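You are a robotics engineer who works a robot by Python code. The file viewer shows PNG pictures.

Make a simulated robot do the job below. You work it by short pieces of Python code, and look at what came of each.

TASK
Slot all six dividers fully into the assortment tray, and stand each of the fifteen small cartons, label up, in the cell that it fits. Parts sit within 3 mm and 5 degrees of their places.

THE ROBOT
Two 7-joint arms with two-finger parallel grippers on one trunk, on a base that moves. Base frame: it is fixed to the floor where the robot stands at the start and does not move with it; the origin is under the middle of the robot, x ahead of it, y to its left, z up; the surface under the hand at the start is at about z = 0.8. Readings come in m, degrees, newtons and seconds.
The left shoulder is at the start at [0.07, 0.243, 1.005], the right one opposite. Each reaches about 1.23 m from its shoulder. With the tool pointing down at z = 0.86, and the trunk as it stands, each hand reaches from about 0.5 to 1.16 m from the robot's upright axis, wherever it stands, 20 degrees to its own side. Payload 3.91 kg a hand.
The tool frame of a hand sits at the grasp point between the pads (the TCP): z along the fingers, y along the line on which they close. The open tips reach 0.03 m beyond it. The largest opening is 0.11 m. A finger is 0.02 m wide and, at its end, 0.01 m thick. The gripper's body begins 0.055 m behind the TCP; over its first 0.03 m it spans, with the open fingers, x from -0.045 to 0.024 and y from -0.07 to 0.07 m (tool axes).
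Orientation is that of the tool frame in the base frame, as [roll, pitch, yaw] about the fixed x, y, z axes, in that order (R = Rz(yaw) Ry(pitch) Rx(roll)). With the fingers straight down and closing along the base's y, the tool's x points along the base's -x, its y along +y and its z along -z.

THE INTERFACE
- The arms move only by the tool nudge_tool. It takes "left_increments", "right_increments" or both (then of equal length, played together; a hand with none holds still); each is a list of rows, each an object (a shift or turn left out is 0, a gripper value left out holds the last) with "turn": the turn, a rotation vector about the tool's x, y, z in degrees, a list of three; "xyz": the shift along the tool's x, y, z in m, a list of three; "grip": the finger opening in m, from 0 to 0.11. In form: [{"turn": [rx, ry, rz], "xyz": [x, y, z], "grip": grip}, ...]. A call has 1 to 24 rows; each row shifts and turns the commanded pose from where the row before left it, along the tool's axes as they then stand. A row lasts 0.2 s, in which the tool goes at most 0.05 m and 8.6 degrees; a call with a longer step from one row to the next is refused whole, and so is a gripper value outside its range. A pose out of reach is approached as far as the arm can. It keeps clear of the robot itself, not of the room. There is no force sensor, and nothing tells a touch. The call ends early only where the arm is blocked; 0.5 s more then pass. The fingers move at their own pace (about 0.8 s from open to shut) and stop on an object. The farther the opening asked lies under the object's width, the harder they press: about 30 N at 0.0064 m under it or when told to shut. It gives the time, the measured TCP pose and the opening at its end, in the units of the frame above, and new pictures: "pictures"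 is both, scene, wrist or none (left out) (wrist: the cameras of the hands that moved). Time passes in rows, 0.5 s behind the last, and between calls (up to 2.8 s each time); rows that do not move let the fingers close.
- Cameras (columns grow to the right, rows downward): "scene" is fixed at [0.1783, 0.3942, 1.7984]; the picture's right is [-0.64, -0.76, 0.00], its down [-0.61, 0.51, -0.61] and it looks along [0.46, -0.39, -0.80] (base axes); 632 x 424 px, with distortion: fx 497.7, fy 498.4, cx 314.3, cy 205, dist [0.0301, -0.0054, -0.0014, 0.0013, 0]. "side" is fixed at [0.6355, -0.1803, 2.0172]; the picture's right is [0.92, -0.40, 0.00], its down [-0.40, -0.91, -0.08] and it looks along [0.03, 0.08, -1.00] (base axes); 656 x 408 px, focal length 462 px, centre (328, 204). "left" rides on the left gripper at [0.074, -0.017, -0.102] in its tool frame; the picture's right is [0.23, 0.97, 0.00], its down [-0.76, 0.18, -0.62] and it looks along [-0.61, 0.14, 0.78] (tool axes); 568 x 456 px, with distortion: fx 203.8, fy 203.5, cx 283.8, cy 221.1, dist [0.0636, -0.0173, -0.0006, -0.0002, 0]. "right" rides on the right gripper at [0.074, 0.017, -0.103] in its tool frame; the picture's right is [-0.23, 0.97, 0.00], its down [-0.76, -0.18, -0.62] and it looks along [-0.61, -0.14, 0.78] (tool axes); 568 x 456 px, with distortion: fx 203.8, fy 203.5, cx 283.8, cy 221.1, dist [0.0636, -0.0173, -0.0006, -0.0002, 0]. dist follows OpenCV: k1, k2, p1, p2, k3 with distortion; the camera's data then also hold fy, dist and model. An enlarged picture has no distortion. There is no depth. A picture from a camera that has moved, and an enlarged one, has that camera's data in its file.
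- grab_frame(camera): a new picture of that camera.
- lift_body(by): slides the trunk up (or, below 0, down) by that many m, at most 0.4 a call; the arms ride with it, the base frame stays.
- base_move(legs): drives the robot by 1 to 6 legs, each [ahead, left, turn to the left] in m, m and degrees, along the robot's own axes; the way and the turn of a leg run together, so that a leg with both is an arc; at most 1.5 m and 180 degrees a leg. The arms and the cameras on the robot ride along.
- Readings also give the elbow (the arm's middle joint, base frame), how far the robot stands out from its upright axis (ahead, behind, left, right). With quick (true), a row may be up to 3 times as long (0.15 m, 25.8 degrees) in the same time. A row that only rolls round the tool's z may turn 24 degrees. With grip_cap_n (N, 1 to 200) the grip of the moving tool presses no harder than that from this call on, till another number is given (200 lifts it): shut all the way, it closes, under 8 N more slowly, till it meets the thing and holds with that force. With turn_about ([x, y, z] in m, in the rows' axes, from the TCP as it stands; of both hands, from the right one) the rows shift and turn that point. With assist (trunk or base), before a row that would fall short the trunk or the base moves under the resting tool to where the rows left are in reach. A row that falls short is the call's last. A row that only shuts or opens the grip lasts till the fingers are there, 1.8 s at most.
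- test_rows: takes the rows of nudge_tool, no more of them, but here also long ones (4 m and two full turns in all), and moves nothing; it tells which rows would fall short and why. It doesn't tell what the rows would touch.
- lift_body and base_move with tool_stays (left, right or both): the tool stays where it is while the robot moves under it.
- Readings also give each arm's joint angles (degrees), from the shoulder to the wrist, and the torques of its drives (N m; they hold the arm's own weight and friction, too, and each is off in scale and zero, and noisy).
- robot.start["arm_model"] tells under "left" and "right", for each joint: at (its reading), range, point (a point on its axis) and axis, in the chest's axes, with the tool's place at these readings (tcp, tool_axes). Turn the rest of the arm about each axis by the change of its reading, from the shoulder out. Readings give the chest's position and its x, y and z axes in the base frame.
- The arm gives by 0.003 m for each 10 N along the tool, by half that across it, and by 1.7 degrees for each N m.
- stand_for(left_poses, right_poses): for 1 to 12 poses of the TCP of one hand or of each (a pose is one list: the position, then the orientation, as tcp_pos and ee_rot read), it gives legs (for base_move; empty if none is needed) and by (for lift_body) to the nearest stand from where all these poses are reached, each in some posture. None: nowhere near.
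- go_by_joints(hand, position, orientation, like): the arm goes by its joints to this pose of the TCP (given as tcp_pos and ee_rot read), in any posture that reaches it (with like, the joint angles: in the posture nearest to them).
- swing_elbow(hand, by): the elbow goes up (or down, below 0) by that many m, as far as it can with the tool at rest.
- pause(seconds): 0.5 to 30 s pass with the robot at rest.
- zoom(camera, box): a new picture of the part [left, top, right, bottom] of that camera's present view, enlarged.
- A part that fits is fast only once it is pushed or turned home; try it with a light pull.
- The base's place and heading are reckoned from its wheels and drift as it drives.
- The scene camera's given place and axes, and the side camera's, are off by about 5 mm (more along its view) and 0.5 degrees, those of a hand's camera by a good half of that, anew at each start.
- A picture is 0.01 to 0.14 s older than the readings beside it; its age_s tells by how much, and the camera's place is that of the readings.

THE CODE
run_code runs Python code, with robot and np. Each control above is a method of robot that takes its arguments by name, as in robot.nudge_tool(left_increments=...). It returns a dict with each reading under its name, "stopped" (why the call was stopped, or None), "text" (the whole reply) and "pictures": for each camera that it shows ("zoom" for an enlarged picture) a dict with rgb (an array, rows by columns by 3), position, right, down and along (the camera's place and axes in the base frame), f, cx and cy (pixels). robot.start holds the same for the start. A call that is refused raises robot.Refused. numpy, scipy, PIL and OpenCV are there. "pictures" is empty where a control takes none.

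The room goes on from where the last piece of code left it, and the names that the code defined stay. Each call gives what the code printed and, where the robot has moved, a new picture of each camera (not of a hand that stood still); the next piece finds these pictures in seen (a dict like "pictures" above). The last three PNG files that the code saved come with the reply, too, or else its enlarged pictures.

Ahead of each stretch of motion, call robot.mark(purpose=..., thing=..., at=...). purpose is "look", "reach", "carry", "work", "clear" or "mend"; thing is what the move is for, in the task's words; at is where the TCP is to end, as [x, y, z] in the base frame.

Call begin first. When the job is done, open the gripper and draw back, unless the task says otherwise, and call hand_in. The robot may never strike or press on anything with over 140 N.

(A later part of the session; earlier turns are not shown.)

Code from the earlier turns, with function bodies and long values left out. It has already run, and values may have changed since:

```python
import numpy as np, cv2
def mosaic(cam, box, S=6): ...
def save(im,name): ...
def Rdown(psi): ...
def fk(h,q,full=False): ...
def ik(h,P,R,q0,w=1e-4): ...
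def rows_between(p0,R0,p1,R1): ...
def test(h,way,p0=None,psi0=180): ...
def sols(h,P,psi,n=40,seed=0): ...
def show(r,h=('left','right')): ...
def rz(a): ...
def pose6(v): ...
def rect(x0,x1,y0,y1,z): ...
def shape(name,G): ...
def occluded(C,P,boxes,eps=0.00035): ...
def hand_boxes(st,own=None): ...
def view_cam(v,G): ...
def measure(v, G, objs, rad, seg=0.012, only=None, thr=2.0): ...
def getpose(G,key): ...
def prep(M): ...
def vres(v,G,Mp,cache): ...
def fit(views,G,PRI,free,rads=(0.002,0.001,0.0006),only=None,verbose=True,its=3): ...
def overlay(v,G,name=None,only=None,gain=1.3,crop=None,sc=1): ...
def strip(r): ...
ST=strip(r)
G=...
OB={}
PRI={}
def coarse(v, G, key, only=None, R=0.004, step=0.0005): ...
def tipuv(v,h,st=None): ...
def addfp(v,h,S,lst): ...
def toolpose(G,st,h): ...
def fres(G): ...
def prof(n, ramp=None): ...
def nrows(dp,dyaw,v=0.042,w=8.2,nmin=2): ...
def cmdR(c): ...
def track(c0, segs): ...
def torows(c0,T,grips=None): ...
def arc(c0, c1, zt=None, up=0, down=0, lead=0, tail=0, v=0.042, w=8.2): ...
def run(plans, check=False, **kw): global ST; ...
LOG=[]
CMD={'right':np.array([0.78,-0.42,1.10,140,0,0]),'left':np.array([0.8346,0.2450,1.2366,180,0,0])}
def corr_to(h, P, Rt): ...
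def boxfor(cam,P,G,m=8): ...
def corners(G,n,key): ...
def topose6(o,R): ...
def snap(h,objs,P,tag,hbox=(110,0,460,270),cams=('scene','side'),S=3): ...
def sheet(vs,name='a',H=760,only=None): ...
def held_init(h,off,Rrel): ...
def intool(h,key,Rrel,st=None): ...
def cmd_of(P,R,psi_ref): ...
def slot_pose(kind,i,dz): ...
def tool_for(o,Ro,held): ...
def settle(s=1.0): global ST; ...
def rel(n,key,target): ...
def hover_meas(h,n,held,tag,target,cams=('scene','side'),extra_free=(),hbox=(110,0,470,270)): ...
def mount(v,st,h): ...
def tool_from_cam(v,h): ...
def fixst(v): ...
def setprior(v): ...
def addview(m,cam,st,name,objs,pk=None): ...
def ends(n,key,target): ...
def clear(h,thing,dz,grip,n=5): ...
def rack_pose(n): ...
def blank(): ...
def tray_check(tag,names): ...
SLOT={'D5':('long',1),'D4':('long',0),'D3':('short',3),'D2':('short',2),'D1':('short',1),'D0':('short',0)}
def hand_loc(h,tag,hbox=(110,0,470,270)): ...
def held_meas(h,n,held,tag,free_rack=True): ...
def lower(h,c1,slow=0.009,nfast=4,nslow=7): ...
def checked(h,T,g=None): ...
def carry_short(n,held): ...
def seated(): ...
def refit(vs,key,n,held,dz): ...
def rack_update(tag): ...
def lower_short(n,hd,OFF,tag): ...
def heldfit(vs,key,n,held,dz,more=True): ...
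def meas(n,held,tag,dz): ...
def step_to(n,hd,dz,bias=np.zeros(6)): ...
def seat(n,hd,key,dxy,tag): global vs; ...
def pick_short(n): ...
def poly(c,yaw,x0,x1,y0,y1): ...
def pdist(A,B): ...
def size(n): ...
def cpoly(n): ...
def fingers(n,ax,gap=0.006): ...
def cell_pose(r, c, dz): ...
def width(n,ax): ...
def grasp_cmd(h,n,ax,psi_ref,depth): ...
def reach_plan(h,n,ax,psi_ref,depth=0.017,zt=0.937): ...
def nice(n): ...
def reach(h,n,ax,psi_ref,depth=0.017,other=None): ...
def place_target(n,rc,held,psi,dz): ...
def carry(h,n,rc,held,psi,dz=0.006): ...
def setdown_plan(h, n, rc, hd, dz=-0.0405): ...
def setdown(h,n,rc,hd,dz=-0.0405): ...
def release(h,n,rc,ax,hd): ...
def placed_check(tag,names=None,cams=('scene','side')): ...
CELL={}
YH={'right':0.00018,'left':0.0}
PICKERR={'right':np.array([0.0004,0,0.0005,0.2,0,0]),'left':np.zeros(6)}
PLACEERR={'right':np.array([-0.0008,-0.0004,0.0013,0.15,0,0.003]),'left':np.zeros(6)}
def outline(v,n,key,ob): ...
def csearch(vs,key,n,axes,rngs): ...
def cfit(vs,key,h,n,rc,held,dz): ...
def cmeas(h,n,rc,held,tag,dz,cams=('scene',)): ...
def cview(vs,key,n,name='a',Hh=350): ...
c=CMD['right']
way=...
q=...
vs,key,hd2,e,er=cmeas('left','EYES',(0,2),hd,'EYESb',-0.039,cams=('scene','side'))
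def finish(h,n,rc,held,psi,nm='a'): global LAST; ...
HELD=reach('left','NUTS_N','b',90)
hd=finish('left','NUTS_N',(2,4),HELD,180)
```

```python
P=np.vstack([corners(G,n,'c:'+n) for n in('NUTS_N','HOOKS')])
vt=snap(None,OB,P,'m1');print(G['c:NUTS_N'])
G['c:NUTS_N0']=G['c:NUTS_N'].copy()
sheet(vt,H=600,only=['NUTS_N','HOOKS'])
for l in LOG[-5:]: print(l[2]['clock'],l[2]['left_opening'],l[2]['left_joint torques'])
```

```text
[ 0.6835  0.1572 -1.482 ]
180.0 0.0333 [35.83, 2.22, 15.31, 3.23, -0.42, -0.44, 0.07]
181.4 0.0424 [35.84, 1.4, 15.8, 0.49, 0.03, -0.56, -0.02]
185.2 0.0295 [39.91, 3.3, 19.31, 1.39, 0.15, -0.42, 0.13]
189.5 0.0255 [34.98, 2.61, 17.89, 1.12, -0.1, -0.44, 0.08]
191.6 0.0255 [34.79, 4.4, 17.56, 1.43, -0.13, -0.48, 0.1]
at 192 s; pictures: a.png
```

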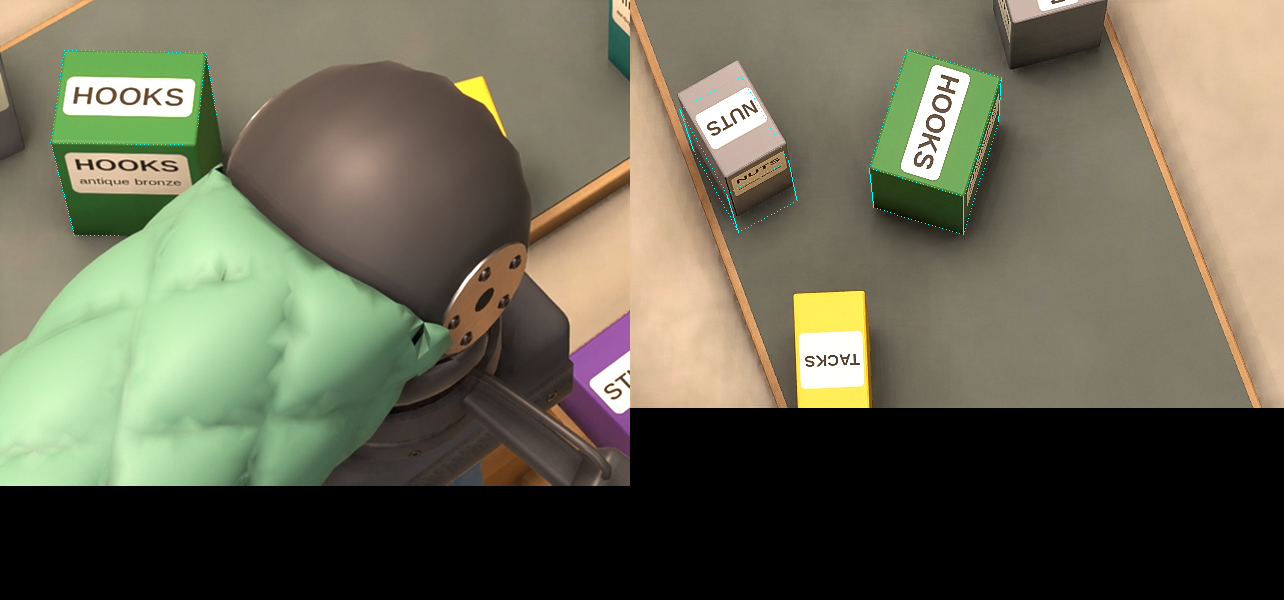

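```python
print(coarse(vt[1],G,'c:NUTS_N',only=['NUTS_N'],R=0.009,step=0.001))
fit(vt[1:],G,PRI,['c:NUTS_N'],rads=(0.002,0.001,0.0007),only=['NUTS_N']);print(G['c:NUTS_N'],G['c:NUTS_N']-G['c:NUTS_N0'])
cview(vt[1:],'c:NUTS_N','NUTS_N','b')
src=open('lib3.py').read().replace("len(T)-1:w-0.0045}","len(T)-2:w-0.008}").replace("T=np.vstack([T,T[-1:],T[-1:]])\n    return T,{0","T=np.vstack([T,T[-1:],T[-1:],T[-1:]])\n    return T,{0").replace("depth=0.017","depth=0.020").replace("def reach(h,n,ax,psi_ref,depth=0.020,other=None):","def reach(h,n,ax,psi_ref,depth=0.020,other=None,purpose='reach'):").replace("robot.mark(purpose='reach',thing=nice(n)","robot.mark(purpose=purpose,thing=nice(n)").replace("up=5,down=4,lead=3,tail=3)\n","up=6,down=4,lead=4,tail=3)\n").replace("    checked(h,T)\ndef cmeas","    op=ST[h+'_opening'];checked(h,T);assert abs(ST[h+'_opening']-op)<0.0012,'lost it'\ndef cmeas")
_f=finish;open('lib3.py','w').write(src);exec(src);finish=_f
T=track(CMD['left'],[([0,0,0.04],0,3)]);robot.mark(purpose='mend',thing='NUTS carton',at=list(G['c:NUTS_N'][:2])+[0.887])
c,held=grasp_cmd('left','NUTS_N','b',90,0.020);PICKERR['left']=np.array([-0.0007,0.0015,0.0,0.05,0,0]);c=c-PICKERR['left']
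T=arc(CMD['left'],c,zt=0.937,up=4,down=5,lead=2,tail=3);T=np.vstack([T,T[-1:],T[-1:],T[-1:]]);w=width('NUTS_N','b')
checked('left',T,{0:w+0.012,len(T)-2:w-0.008});HELD=held
v=addview(mosaic('left',[190,100,379,252],3),'left',ST,'g',OB);save(v['rgb'],'a')
```

```text
(np.float64(3.4314926491422377), array([0.002, 0.007, 0.   ]))
m1_side 30 med 0.37 inl 0.97 | 
[ 0.6852  0.164  -1.4716] [0.0017 0.0068 0.0105]
t 196.9 left at [0.6856, 0.1648, 0.8872] [-179.8, -0.1, 95.7] open 0.0291 err mm [-0.3  2.3 -0. ] deg [0.08 0.21 0.06] q [ 80.  47. -89. 116.  81. -87. -16.] elbow [0.46 0.61 1.12]
at 197 s; pictures: scene, left, side, b.png, a.png
```

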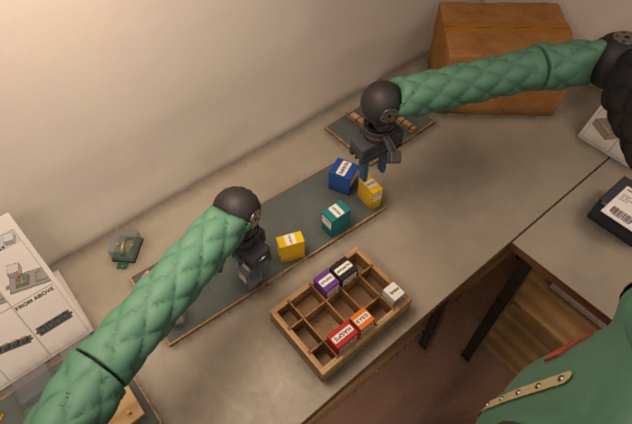

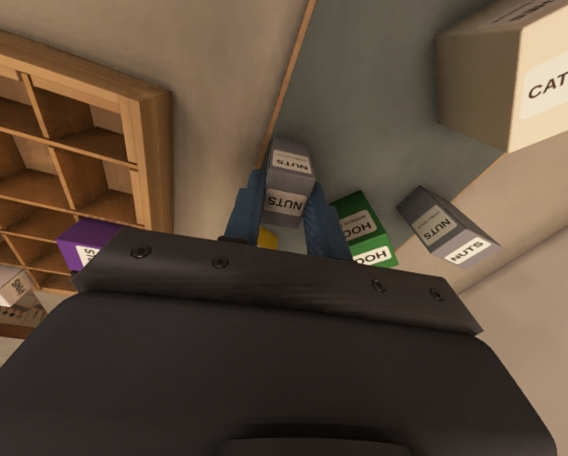

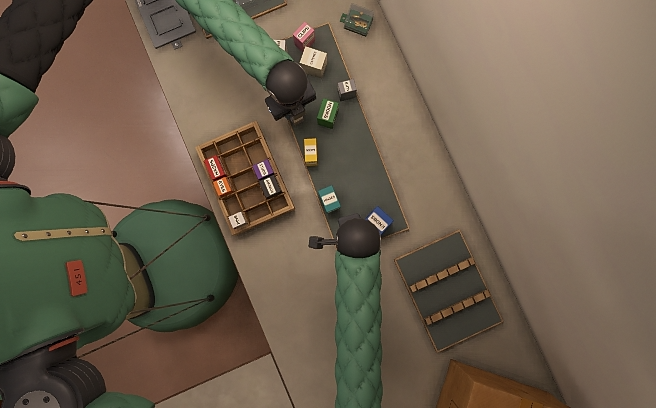

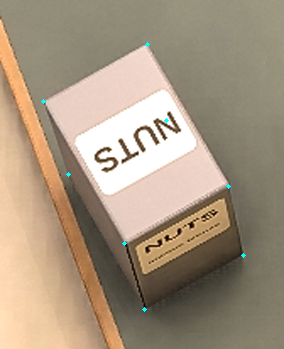

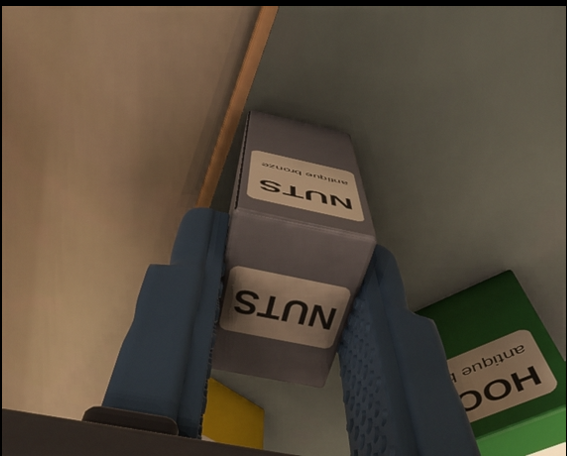

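```python
robot.mark(purpose='carry',thing='NUTS carton',at=[0.553,0.158,0.885])
tq0=ST['left_joint torques']
run({'left':(track(CMD['left'],[([0,0,0.08],0,7)]),None)})
v2=addview(mosaic('left',[190,100,379,252],3),'left',ST,'g2',OB);save(np.hstack([v['rgb'],v2['rgb']]),'a');print(tq0,ST['left_joint torques'])
```

```text
t 199.1 left at [0.6842, 0.1645, 0.9682] [-179.8, 0.0, 95.7] open 0.0215 err mm [-1.7  2.   1. ] deg [-0.02  0.2   0.06] q [ 85.  48. -86. 117.  87. -92. -15.] elbow [0.46 0.62 1.15]
[40.86, 3.16, 19.94, 0.47, -0.21, -0.47, 0.11] [41.38, 1.05, 19.78, -1.18, -0.05, -0.44, -0.01]
at 199 s; pictures: scene, left, side, a.png
```

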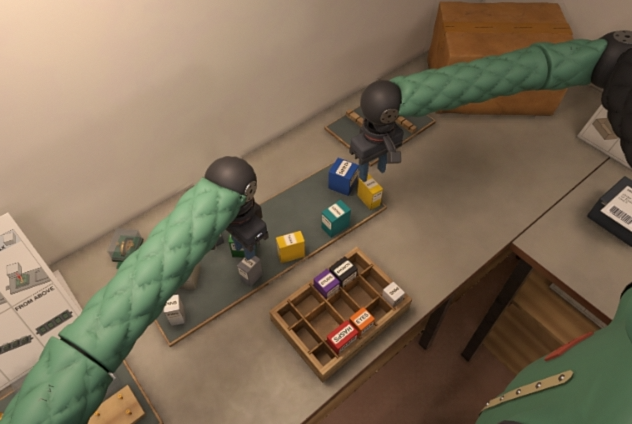

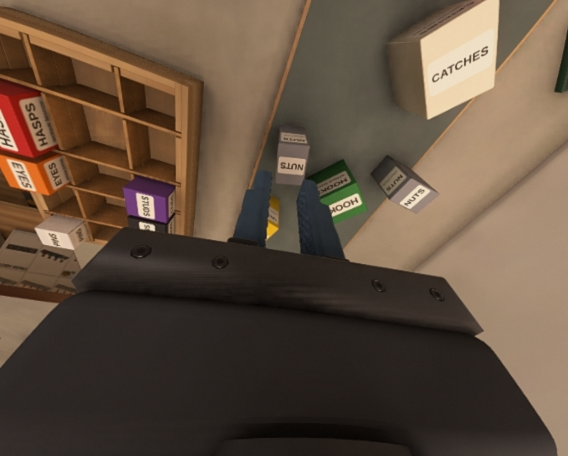

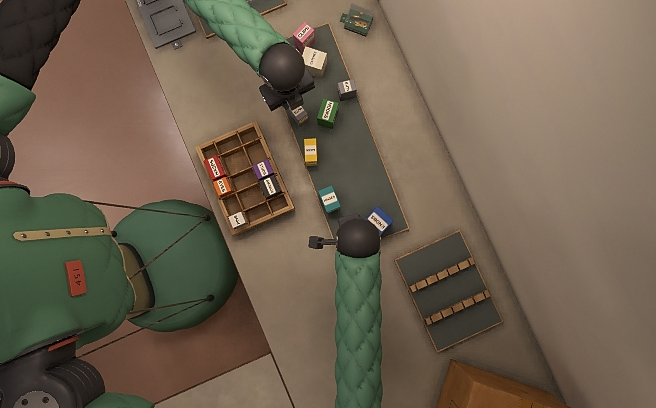

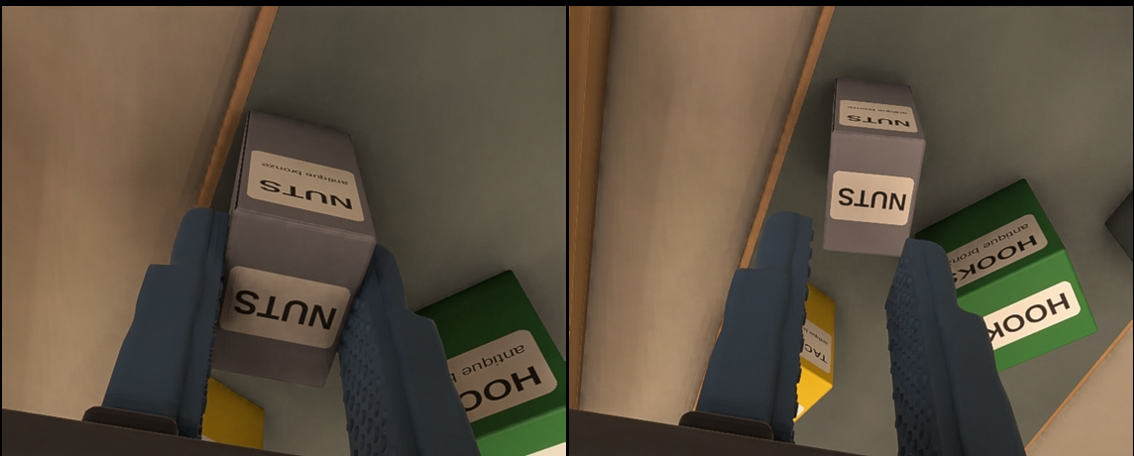

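```python
for h,c,st in LOG[-32:]:
    print(h,st['clock'],c[:3].round(3),st[h+'_opening'],st[h+'_joint torques'][:4],round((st.get(h+'_raw',[st[h+'_tcp_pos']])[0][2]-c[2])*1000,1))
G['c:NUTS_N1']=G['c:NUTS_N'].copy()
P=np.vstack([corners(G,n,'c:'+n) for n in('NUTS_N',)])
vt=snap('left',OB,np.vstack([P+[.02,.02,0],P-[.02,.02,0]]),'m2',hbox=(95,0,473,270))
fit(vt[:1],G,PRI,[vt[0]['pk']],rads=(0.002,0.001,0.0006),only=[k for k in OB if k!='NUTS_N'])
best=[]
for dy in np.arange(-0.2,0.21,0.04):
    G['c:NUTS_N']=G['c:NUTS_N1']+[0,0,dy];s,d=coarse(vt[0],G,'c:NUTS_N',only=['NUTS_N'],R=0.008,step=0.001);best.append((s,G['c:NUTS_N'].copy()))
G['c:NUTS_N']=max(best,key=lambda b:b[0])[1]
fit(vt,G,PRI,['c:NUTS_N'],rads=(0.0015,0.001,0.0007),only=['NUTS_N']);print(G['c:NUTS_N'],G['c:NUTS_N']-G['c:NUTS_N1'])
cview(vt,'c:NUTS_N','NUTS_N','a',500)
```

```text
right 114.6 [ 0.819 -0.414  0.858] 0.0024 [43.87, 4.86, 14.7, 1.85] 0.7
right 119.9 [0.501 0.14  0.898] 0.0024 [44.89, -1.21, 14.22, 3.06] 1.1
right 121.4 [0.501 0.14  0.875] 0.0024 [45.42, -1.57, 14.75, 4.28] 0.5
right 122.9 [0.501 0.14  0.868] 0.0024 [44.32, -1.14, 13.24, 3.94] 1.5
right 124.6 [0.501 0.14  0.85 ] 0.0024 [39.37, -0.42, 10.42, 2.85] 3.4
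right 126.3 [0.501 0.14  0.92 ] 0.0204 [44.99, -2.03, 14.5, 3.04] 0.5
right 129.8 [0.813 0.056 0.89 ] 0.0374 [55.15, -0.42, 15.55, 3.1] 0.4
right 133.2 [0.554 0.058 0.932] 0.0374 [45.99, -0.6, 14.15, 2.32] 0.4
right 135.0 [0.553 0.058 0.886] 0.0374 [43.65, 0.96, 12.79, 3.72] 2.4
right 136.6 [0.553 0.058 0.926] 0.0462 [45.37, 0.34, 14.09, 1.74] 1.3
right 140.1 [ 0.745 -0.061  0.89 ] 0.0334 [49.49, 1.33, 14.3, 2.58] 1.7
right 144.4 [0.446 0.11  0.932] 0.0334 [43.05, -0.97, 13.48, 2.74] 1.4
right 146.2 [0.445 0.11  0.886] 0.0334 [42.47, -0.11, 12.26, 3.25] 2.6
right 147.7 [0.445 0.11  0.926] 0.0425 [43.21, -1.11, 13.33, 3.12] 2.0
right 151.7 [0.754 0.046 0.89 ] 0.0417 [50.89, 0.43, 14.34, 2.36] 1.3
right 154.6 [0.554 0.01  0.932] 0.0417 [45.14, -0.08, 15.13, 1.93] 0.5
right 156.4 [0.554 0.01  0.887] 0.0417 [42.63, 0.17, 12.16, 3.76] 3.3
right 157.8 [0.554 0.01  0.927] 0.0506 [43.5, -0.25, 13.99, 1.93] 1.0
right 161.5 [ 0.672 -0.143  0.89 ] 0.0333 [44.29, 1.3, 14.8, 2.39] 0.8
right 164.8 [ 0.446 -0.034  0.932] 0.0333 [40.74, 1.6, 12.48, 3.62] 0.8
right 166.6 [ 0.445 -0.036  0.886] 0.0333 [37.69, -0.22, 10.83, 3.78] 2.3
right 168.8 [ 0.445 -0.036  0.926] 0.0422 [38.99, 1.76, 12.46, 3.38] 0.9
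left 173.3 [0.692 0.236 0.89 ] 0.0333 [37.57, 4.86, 18.87, 1.29] 1.5
right 173.3 [ 0.685 -0.196  0.94 ] 0.0422 [41.81, 1.81, 14.4, 2.13] -1.1
left 178.1 [0.445 0.057 0.933] 0.0333 [36.27, 2.14, 16.23, 1.2] -0.1
left 180.0 [0.446 0.057 0.887] 0.0333 [35.83, 2.22, 15.31, 3.23] 1.0
left 181.4 [0.446 0.057 0.927] 0.0424 [35.84, 1.4, 15.8, 0.49] 0.5
left 185.2 [0.684 0.157 0.889] 0.0295 [39.91, 3.3, 19.31, 1.39] -1.7
left 189.5 [0.555 0.157 0.932] 0.0255 [34.98, 2.61, 17.89, 1.12] -0.4
left 191.6 [0.558 0.158 0.889] 0.0255 [34.79, 4.4, 17.56, 1.43] 1.7
left 196.9 [0.686 0.163 0.887] 0.0291 [40.86, 3.16, 19.94, 0.47] -0.0
left 199.1 [0.686 0.163 0.967] 0.0215 [41.38, 1.05, 19.78, -1.18] 1.0
m2_left 241 med 0.39 inl 0.98 | 
m2_left 26 med 0.24 inl 1.00 | m2_scene 21 med 0.72 inl 1.00 | m2_side 21 med 0.68 inl 1.00 | 
[ 0.6936  0.1575 -1.3329] [ 0.0084 -0.0065  0.1387]
at 199 s; pictures: a.png
```

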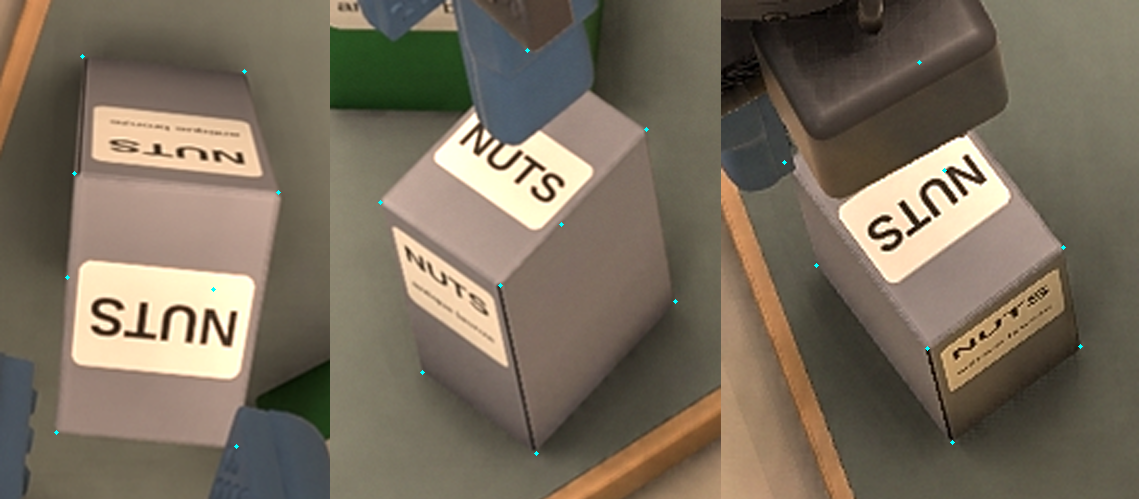

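```python
c,held=grasp_cmd('left','NUTS_N','b',90,0.024);c=c-np.array([-0.0007,0.0018,0.0003,0.05,0,0]);w=width('NUTS_N','b')
d=c-CMD['left'];dz=np.array([0,0,d[2],0,0,0])
T=track(CMD['left'],[(d-dz,0,3),(dz,1,7)]);T=np.vstack([T,T[-1:],T[-1:],T[-1:]])
robot.mark(purpose='mend',thing='NUTS carton',at=list(c[:3]))
checked('left',T,{0:w+0.012,len(T)-2:0.0});HELD=held
def shot(): return robot.zoom(camera='left',box=[235,125,349,245])['pictures']['zoom']['rgb'][:,120:450]
ims=[shot()]
run({'left':(track(CMD['left'],[([0,0,0.006],0,3)]),None)});ims.append(shot())
settle(1.5);print(ST['left_opening'],ST['left_joint torques']);ims.append(shot())
save(np.clip(np.hstack(ims)*1.6,0,255).astype(np.uint8),'a')
```

```text
t 201.8 left at [0.6937, 0.157, 0.8845] [179.9, -0.1, 103.5] open 0.029 err mm [-0.6  1.3  1.6] deg [ 0.12 -0.07 -0.08] q [ 79.  46. -89. 114.  80. -87.  -8.] elbow [0.46 0.61 1.11]
t 202.7 left at [0.6931, 0.1572, 0.8889] [-180.0, -0.1, 103.5] open 0.029 err mm [-1.2  1.5 -0. ] deg [ 0.1   0.02 -0.08] q [ 80.  46. -89. 114.  80. -87.  -8.] elbow [0.46 0.6  1.11]
t 204.2 right err mm [ 1.4 -0.1 -0.5] deg [0.01 0.1  0.07]
t 204.2 left err mm [-1.5  1.2  0.4] deg [ 0.19  0.05 -0.08]
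0.029 [41.74, 2.94, 20.72, 0.54, 0.04, -0.46, 0.03]
at 204 s; pictures: scene, left, side, a.png
```

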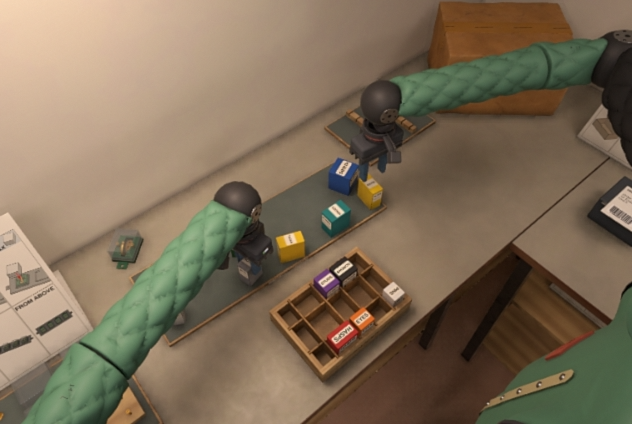

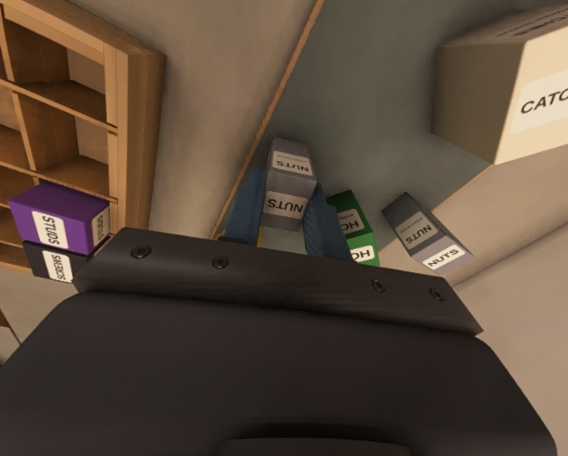

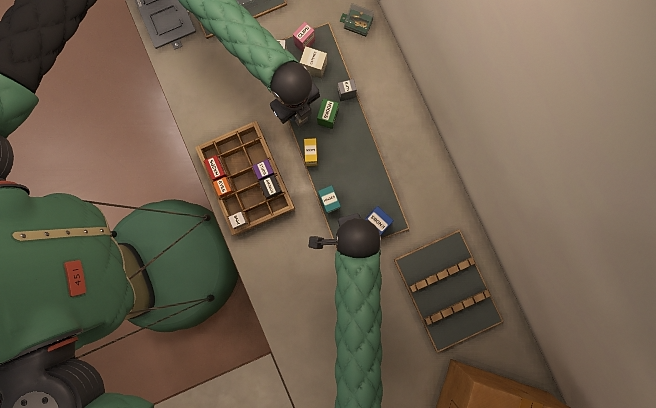

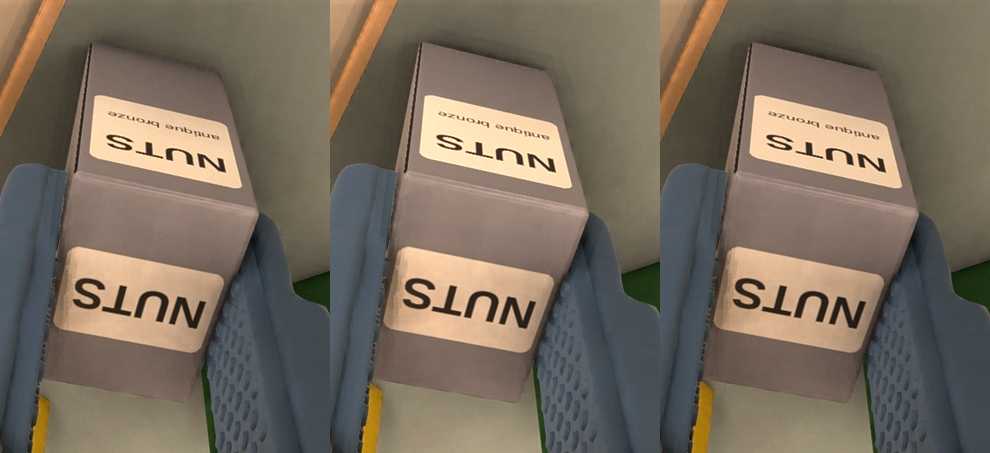

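```python
robot.mark(purpose='carry',thing='NUTS carton',at=[0.553,0.158,0.881])
ims=[]
for dz,n_ in((0.018,6),(0.026,7)):
    run({'left':(track(CMD['left'],[([0,0,dz],0,n_)]),None)});ims.append(shot())
    if ST['left_opening']<0.028: break
save(np.clip(np.hstack(ims)*1.6,0,255).astype(np.uint8),'a')
```

```text
t 205.6 left at [0.6928, 0.1571, 0.9073] [-180.0, -0.2, 103.5] open 0.029 err mm [-1.5  1.4  0.4] deg [ 0.19  0.05 -0.08] q [ 80.  46. -88. 115.  82. -88.  -8.] elbow [0.47 0.61 1.12]
t 207.2 left at [0.6924, 0.1575, 0.9342] [-180.0, -0.2, 103.5] open 0.029 err mm [-1.9  1.8  1.3] deg [ 0.19  0.05 -0.08] q [ 82.  46. -86. 115.  83. -90.  -8.] elbow [0.47 0.61 1.14]
at 207 s; pictures: scene, left, side, a.png
```

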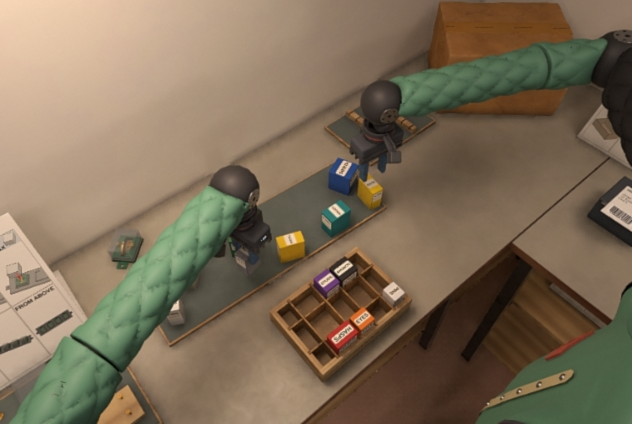

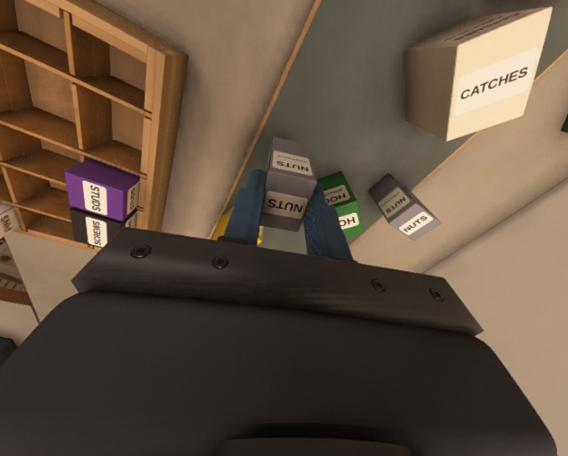

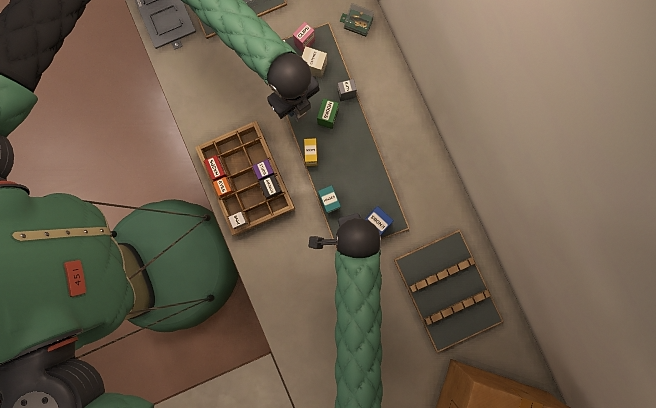

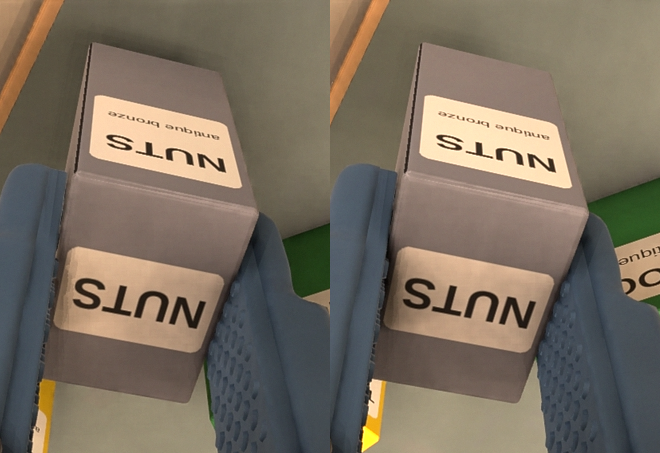

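```python
HELD=(HELD[0]+[0,0,0.001],HELD[1])
TG=place_target('NUTS_N',(2,4),HELD,180,0.006);P,R=tool_for(*TG,HELD);c1=cmd_of(P,R,180)-PLACEERR['left']
T=arc(CMD['left'],c1,zt=CMD['left'][2],down=3,tail=1,w=6.5);checked('left',T)
assert ST['left_opening']>0.028
vs,key,hd,e,er=cmeas('left','NUTS_N',(2,4),HELD,'NUTS_N2',0.006,cams=('scene','side'));cview(vs,key,'NUTS_N')
```

```text
t 211.2 left at [0.5532, 0.1571, 0.9274] [-179.9, -0.1, -180.0] open 0.029 err mm [-1.4  0.6  1.3] deg [-0.1   0.16 -0.06] q [ 80.  52. -86. 133.  82. -91.  81.] elbow [0.43 0.65 1.12]
search [ 0.4  0.  -0.5]
NUTS_N2_left 221 med 0.47 inl 0.96 | NUTS_N2_scene 382 med 0.37 inl 0.98 | NUTS_N2_side 426 med 0.36 inl 0.95 | 
tray moved [-0.    0.    0.03] view [-1.2  1.7 -1.7 -0.7  0.9 -1.8] true tool - cmd [-1.86  1.73  0.02] [-0.09  0.21 -0.1 ]
h_NUTS_N2 in tool [ 0.46 -0.21  7.07] [-0.07 -0.22  0.03]
NUTS_N bottom off mm [-0.46  0.18 -1.45] deg [-0.02 -0.07 -0.13]
at 211 s; pictures: scene, left, side, a.png
```

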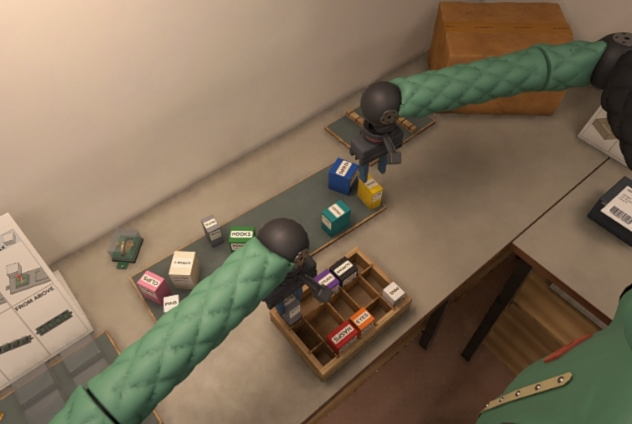

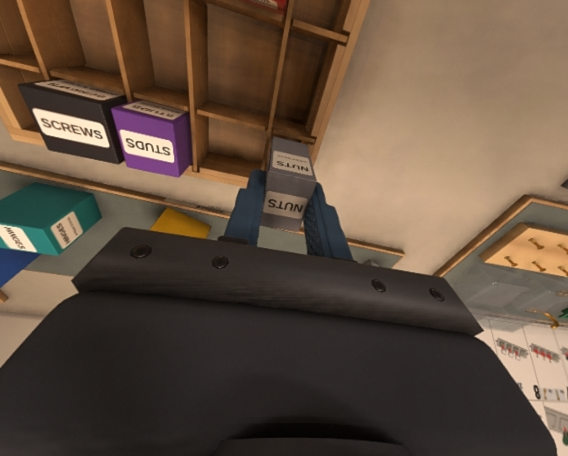

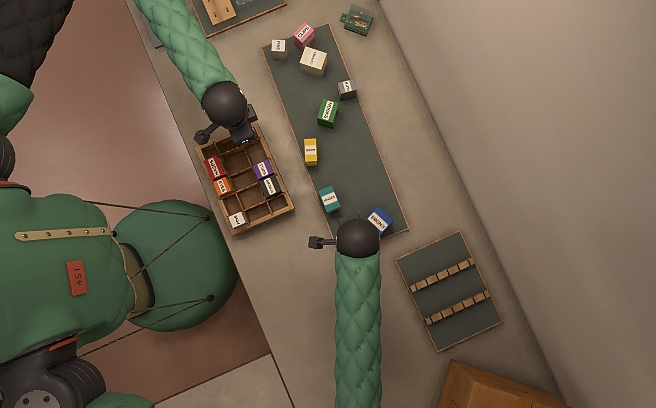

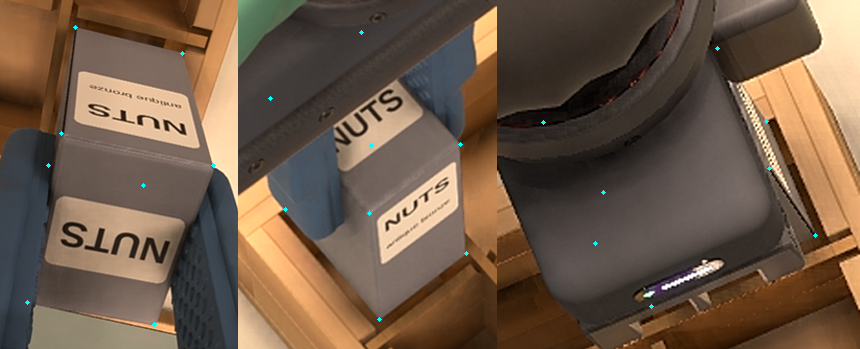

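```python
src=open('lib3.py').read().replace("len(T)-2:w-0.008}","len(T)-2:0.0}").replace("depth=0.020","depth=0.023").replace("up=6,down=4,lead=4,tail=3)\n","up=8,down=4,lead=6,tail=3)\n")
_f=finish;open('lib3.py','w').write(src);exec(src);finish=_f
PICKERR['left']=np.array([-0.0007,0.0014,0.0006,0.0,0,0])
ez=setdown('left','NUTS_N',(2,4),hd,dz=-0.0400);assert ez<0.0048 and ST['left_opening']>0.028
release('left','NUTS_N',(2,4),'b',hd)
HELD=reach('left','CLIPS','a',180)
placed_check('p6',['NUTS_N'])
TG=place_target('CLIPS',(0,1),HELD,90,0.006);c1=cmd_of(*tool_for(*TG,HELD),90);print(len(arc(CMD['left'],c1,zt=CMD['left'][2]+0.080,up=8,down=4,lead=6,tail=3)));blank()
```

```text
t 213.0 left at [0.5549, 0.1578, 0.8827] [-179.9, -0.1, -180.0] open 0.029 err mm [-0.2  1.4  1.7] deg [-0.08  0.03 -0.15] q [ 76.  52. -88. 132.  77. -89.  80.] elbow [0.42 0.64 1.09]
t 214.5 left at [0.5533, 0.1575, 0.9203] [-179.9, -0.2, -180.0] open 0.0383 err mm [-1.8  1.1 -0.7] deg [-0.08  0.13 -0.15] q [ 78.  52. -86. 133.  81. -91.  81.] elbow [0.43 0.64 1.11]
t 218.5 left at [0.7879, 0.3399, 0.8822] [180.0, -0.2, -156.0] open 0.0332 err mm [-0.9  0.7 -1.4] deg [-0.08  0.18 -0.09] q [ 77.  55. -84. 100.  82. -86.  69.] elbow [0.4  0.67 1.11]
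CLIPS width 0.0334 opening 0.0332
p6_scene 491 med 0.38 inl 0.98 | p6_side 516 med 0.35 inl 0.97 | 
tray [500.81  61.71   1.03] moved [-0.   -0.01  0.  ]
NUTS_N off target mm [ 1.06 -0.15 -0.74] deg [-0.29 -0.04  0.3 ]
26
at 219 s; pictures: scene, left, side, a.png
```

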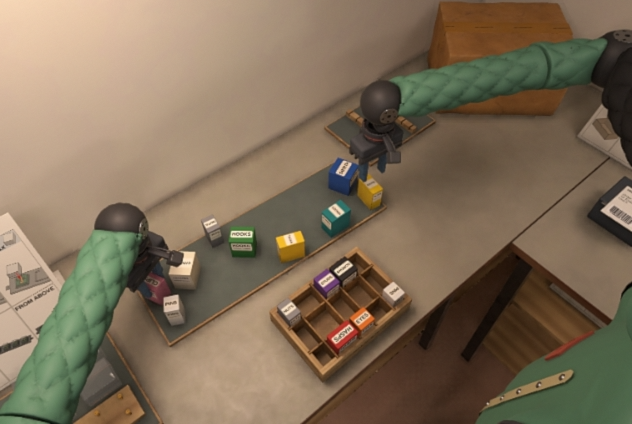

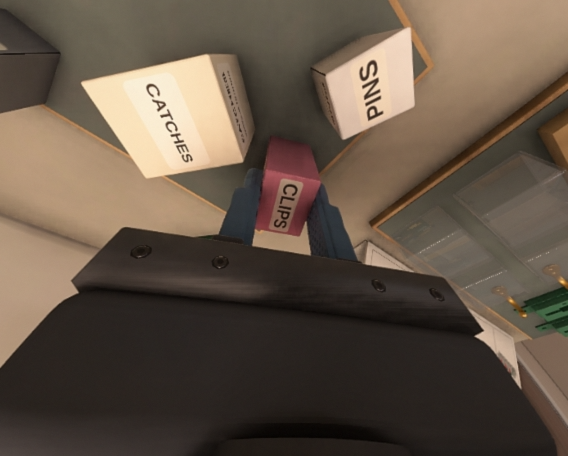

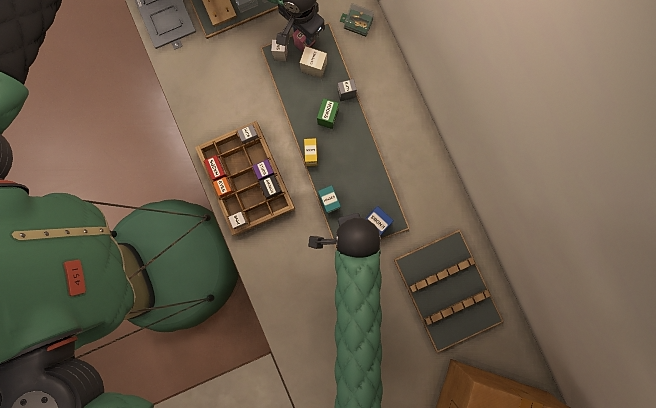

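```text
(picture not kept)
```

```python
def carry(h,n,rc,held,psi,dz=0.006,split=False):
    TG=place_target(n,rc,held,psi,dz);P,R=tool_for(*TG,held);c1=cmd_of(P,R,psi)-PLACEERR[h];op=ST[h+'_opening']
    T=arc(CMD[h],c1,zt=CMD[h][2]+0.080,up=8,down=4,lead=6,tail=3)
    robot.mark(purpose='carry',thing=nice(n),at=[float(x) for x in P-[0,0,dz+0.04]])
    if split or len(T)>24:
        checked(h,track(CMD[h],[([0,0,0.08],0,10 if split else 8)]));assert abs(ST[h+'_opening']-op)<0.0012,'lost it'
        T=arc(CMD[h],c1,zt=CMD[h][2],down=4,tail=3)
    checked(h,T);assert abs(ST[h+'_opening']-op)<0.0012,'lost it'
HELD=(HELD[0]-[0,0,0.0015],HELD[1])
hd=finish('left','CLIPS',(0,1),HELD,90)
```

```text
t 220.4 left at [0.787, 0.3403, 0.9641] [180.0, -0.2, -156.0] open 0.0332 err mm [-1.8  1.1  0.5] deg [-0.08  0.18 -0.09] q [ 82.  56. -82. 102.  86. -92.  70.] elbow [0.4  0.67 1.14]
t 225.4 left at [0.4456, 0.0104, 0.9242] [-179.7, -0.3, 90.0] open 0.0332 err mm [-1.2  2.3 -0.4] deg [ 0.3   0.36 -0.06] q [ 80.  32. -90. 139.  80. -93.  16.] elbow [0.54 0.5  1.1 ]
search [ 0.8 -0.4 -1. ]
CLIPS_left 247 med 0.47 inl 0.94 | CLIPS_scene 221 med 0.46 inl 0.96 | CLIPS_side 355 med 0.45 inl 0.95 | 
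tray moved [ 0.02 -0.    0.11] view [ 0.4  1.6  0.1 -0.1 -0.2  0.3] true tool - cmd [-1.    1.71  0.99] [0.26 0.26 0.06]
h_CLIPS in tool [ 0.15 -0.68  4.59] [ 0.02  0.41 -0.05]
CLIPS bottom off mm [0.02 1.15 0.51] deg [0.67 0.23 0.1 ]
t 227.2 left at [0.4452, 0.0083, 0.8806] [-180.0, 0.2, 90.2] open 0.0332 err mm [-1.6  0.5  2.6] deg [0.37 0.2  0.22] q [ 76.  33. -93. 138.  74. -91.  15.] elbow [0.53 0.5  1.07]
at 227 s; pictures: scene, left, side, a.png
```

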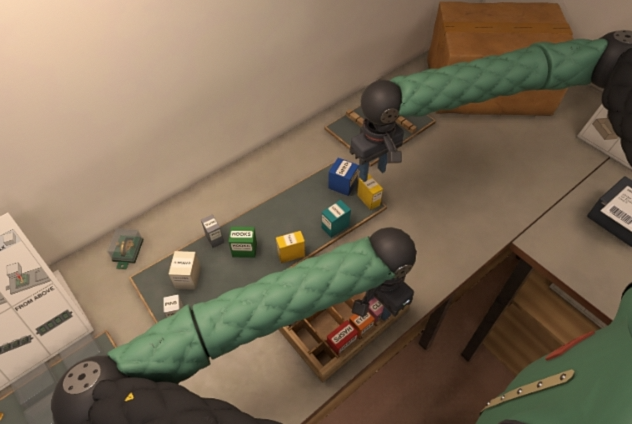

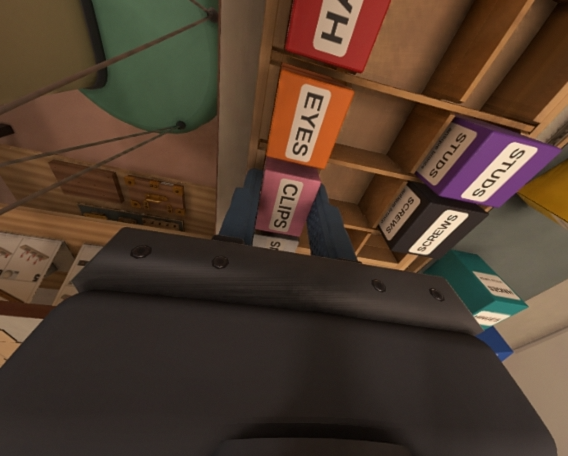

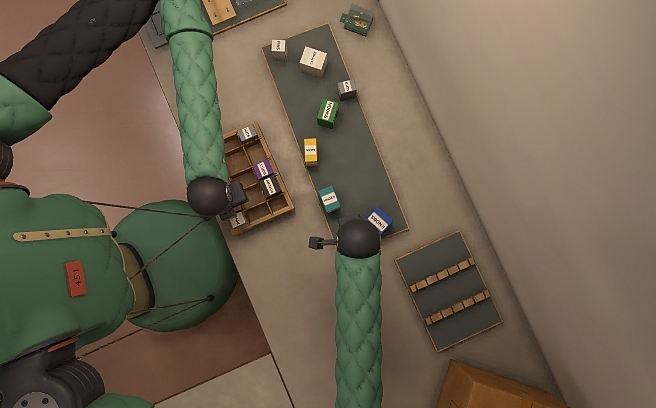

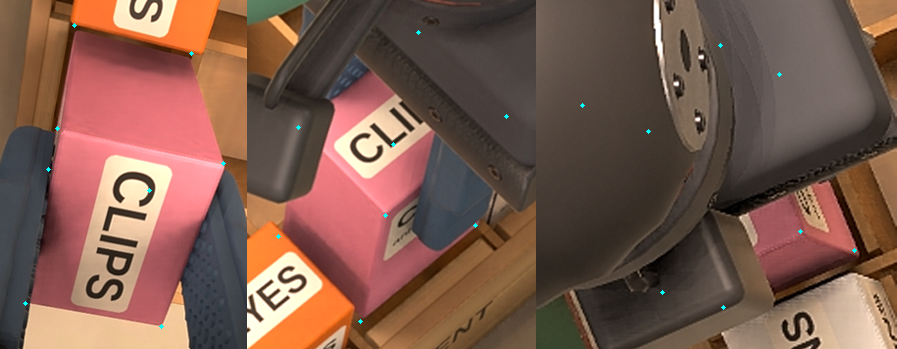

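```python
PICKERR['left']=np.array([-0.0008,0.0012,-0.0002,0.0,0,0])
release('left','CLIPS',(0,1),'a',hd)
HELD=reach('left','NUTS_F','a',90)
placed_check('p7',['CLIPS','EYES','PINS_R'])
carry('left','NUTS_F',(2,0),HELD,90,split=True)
vs,key,hd,e,er=cmeas('left','NUTS_F',(2,0),HELD,'NUTS_F',0.006,cams=('scene','side'));cview(vs,key,'NUTS_F')
```

```text
t 228.8 left at [0.4464, 0.009, 0.9193] [179.8, 0.5, 90.2] open 0.042 err mm [-0.4  1.2  1.3] deg [0.07 0.   0.22] q [ 79.  33. -91. 139.  78. -92.  16.] elbow [0.54 0.5  1.1 ]
t 233.4 left at [0.8324, 0.1659, 0.8842] [-179.7, 0.1, 81.7] open 0.0411 err mm [-1.3  1.7 -0.2] deg [-0.06  0.31  0.14] q [ 81.  39. -88.  94.  83. -87. -43.] elbow [0.51 0.56 1.12]
NUTS_F width 0.0415 opening 0.0411
p7_scene 482 med 0.40 inl 0.96 | p7_side 518 med 0.44 inl 0.91 | 
tray [500.8   61.7    1.04] moved [-0.03  0.   -0.11]
CLIPS off target mm [ 0.36 -1.63 -0.25] deg [-0.06 -0.03  0.06]
EYES off target mm [-0.93  0.23 -0.08] deg [ 0.02 -0.37  0.06]
PINS_R off target mm [ 0.88  0.38 -0.33] deg [-0.07 -0.04  0.53]
t 235.7 left at [0.8336, 0.167, 0.964] [-179.7, 0.1, 81.7] open 0.0411 err mm [-0.1  2.8 -0.4] deg [-0.06  0.31  0.14] q [ 86.  40. -87.  95.  87. -91. -43.] elbow [0.51 0.56 1.16]
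t 239.0 left at [0.5553, -0.0352, 0.9268] [179.9, 0.0, 89.9] open 0.0411 err mm [0.3 0.7 0.7] deg [ 0.   -0.04 -0.16] q [ 82.  28. -90. 124.  82. -91.   6.] elbow [0.56 0.47 1.12]
search [-0.8  0.8  1. ]
NUTS_F_left 258 med 0.76 inl 0.91 | NUTS_F_scene 439 med 0.48 inl 0.95 | NUTS_F_side 201 med 0.49 inl 0.88 | 
tray moved [ 0.05 -0.02 -0.25] view [ 2.  -1.6  0.4 -0.6  0.6  0.9] true tool - cmd [-0.64  1.92  0.2 ] [ 0.09 -0.04 -0.03]
h_NUTS_F in tool [-0.67  0.48  8.1 ] [-0.12 -0.09  0.04]
NUTS_F bottom off mm [ 2.08 -0.2  -2.31] deg [ 0.01 -0.21 -0.05]
at 239 s; pictures: scene, left, side, a.png
```

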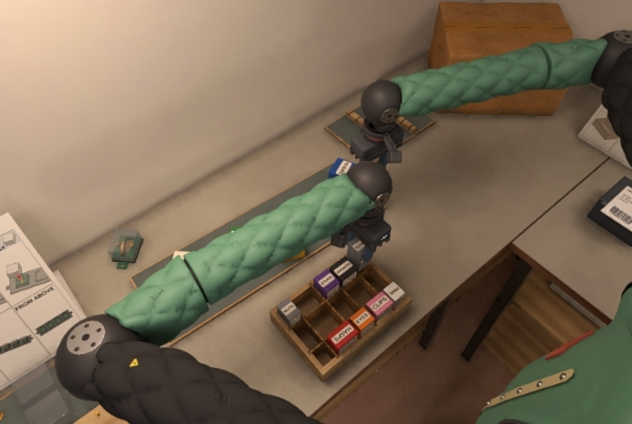

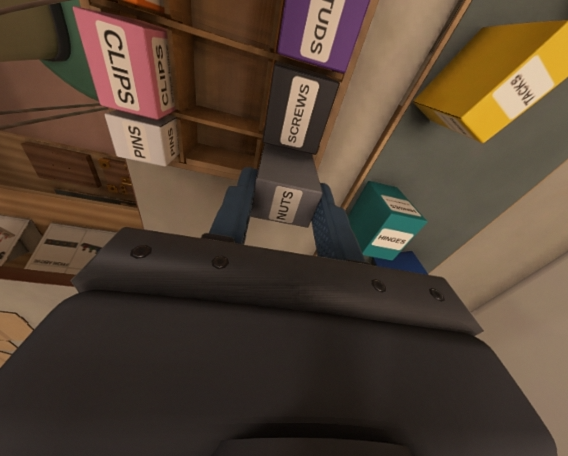

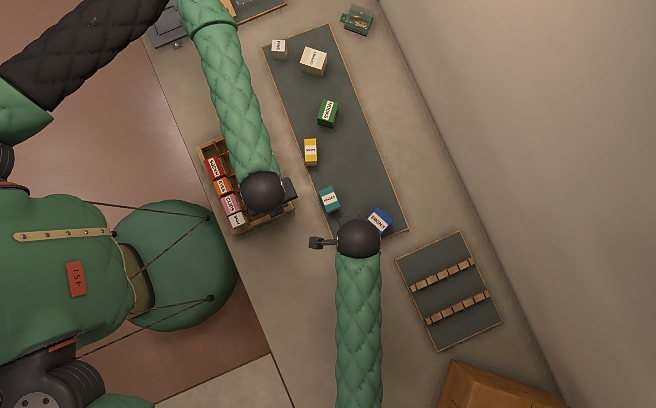

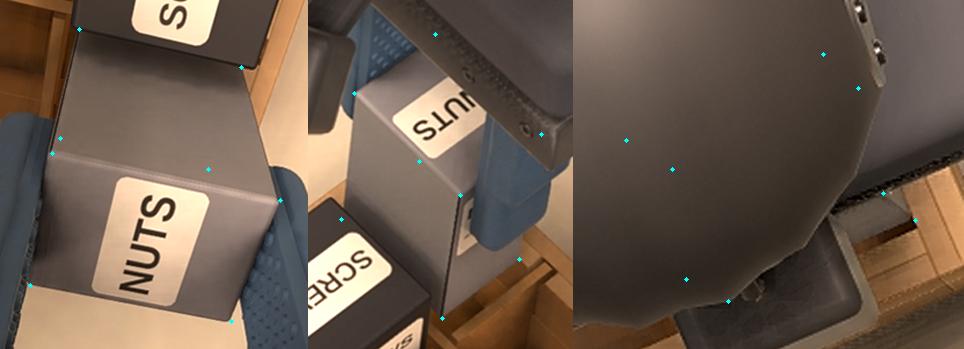

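```python
ks=seated()+[OB[n] for n in CELL]
for k in ks: PRI[k]=(G[k].copy(),np.array([.0005,.0005,.0002,.008,.004,.004]))
fit(vs,G,PRI,[vs[0]['pk']]+ks,rads=(0.001,0.0007,0.0005),only=[k for k in OB if k!='NUTS_F'])
for n in SLOT: rel(n,OB[n],slot_pose(*SLOT[n],-0.0002))
src=open('lib3.py').read().replace("np.arange(-.0008,.0009,.0004)","np.arange(-.0002,.0003,.0002)").replace("/[.0005,.0003,.0005]","/[.0005,.00015,.0005]")
_f,_c=finish,carry;open('lib3.py','w').write(src);exec(src);finish,carry=_f,_c
YH['left']=-0.0003
vs,key,hd,e,er=cfit(vs,key,'left','NUTS_F',(2,0),(np.array([0,-0.0003,0.007]),HELD[1]),0.006);cview(vs[:2],key,'NUTS_F',Hh=500)
```

```text
NUTS_F_left 243 med 0.40 inl 0.97 | NUTS_F_scene 428 med 0.39 inl 0.97 | NUTS_F_side 207 med 0.39 inl 0.99 | 
D5 off target mm [ 0.01  0.06 -0.07] deg [-0.2   0.08  0.03]
D4 off target mm [-0.34  0.01  0.05] deg [0.07 0.17 0.07]
D3 off target mm [-0.2  -0.3   0.08] deg [-0.45 -0.21  0.12]
D2 off target mm [ 0.13 -0.31 -0.03] deg [-0.68  0.04  0.01]
D1 off target mm [0.6  0.3  0.13] deg [-0.11 -0.12 -0.05]
D0 off target mm [-0.06 -0.23  0.12] deg [-0.1   0.13 -0.18]
search [0.  0.2 0. ]
NUTS_F_left 260 med 0.40 inl 0.95 | NUTS_F_scene 437 med 0.40 inl 0.96 | NUTS_F_side 208 med 0.43 inl 0.98 | 
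tray moved [-0.   -0.01 -0.05] view [ 0.9 -0.6  0.2 -0.5  0.6  1.1] true tool - cmd [-0.59  1.9   0.37] [ 0.03  0.02 -0.03]
h_NUTS_F in tool [ 0.3  -0.12  6.87] [-0.06 -0.18  0.02]
NUTS_F bottom off mm [ 1.39  0.58 -0.9 ] deg [-0.15 -0.09 -0.04]
at 239 s; pictures: a.png
```

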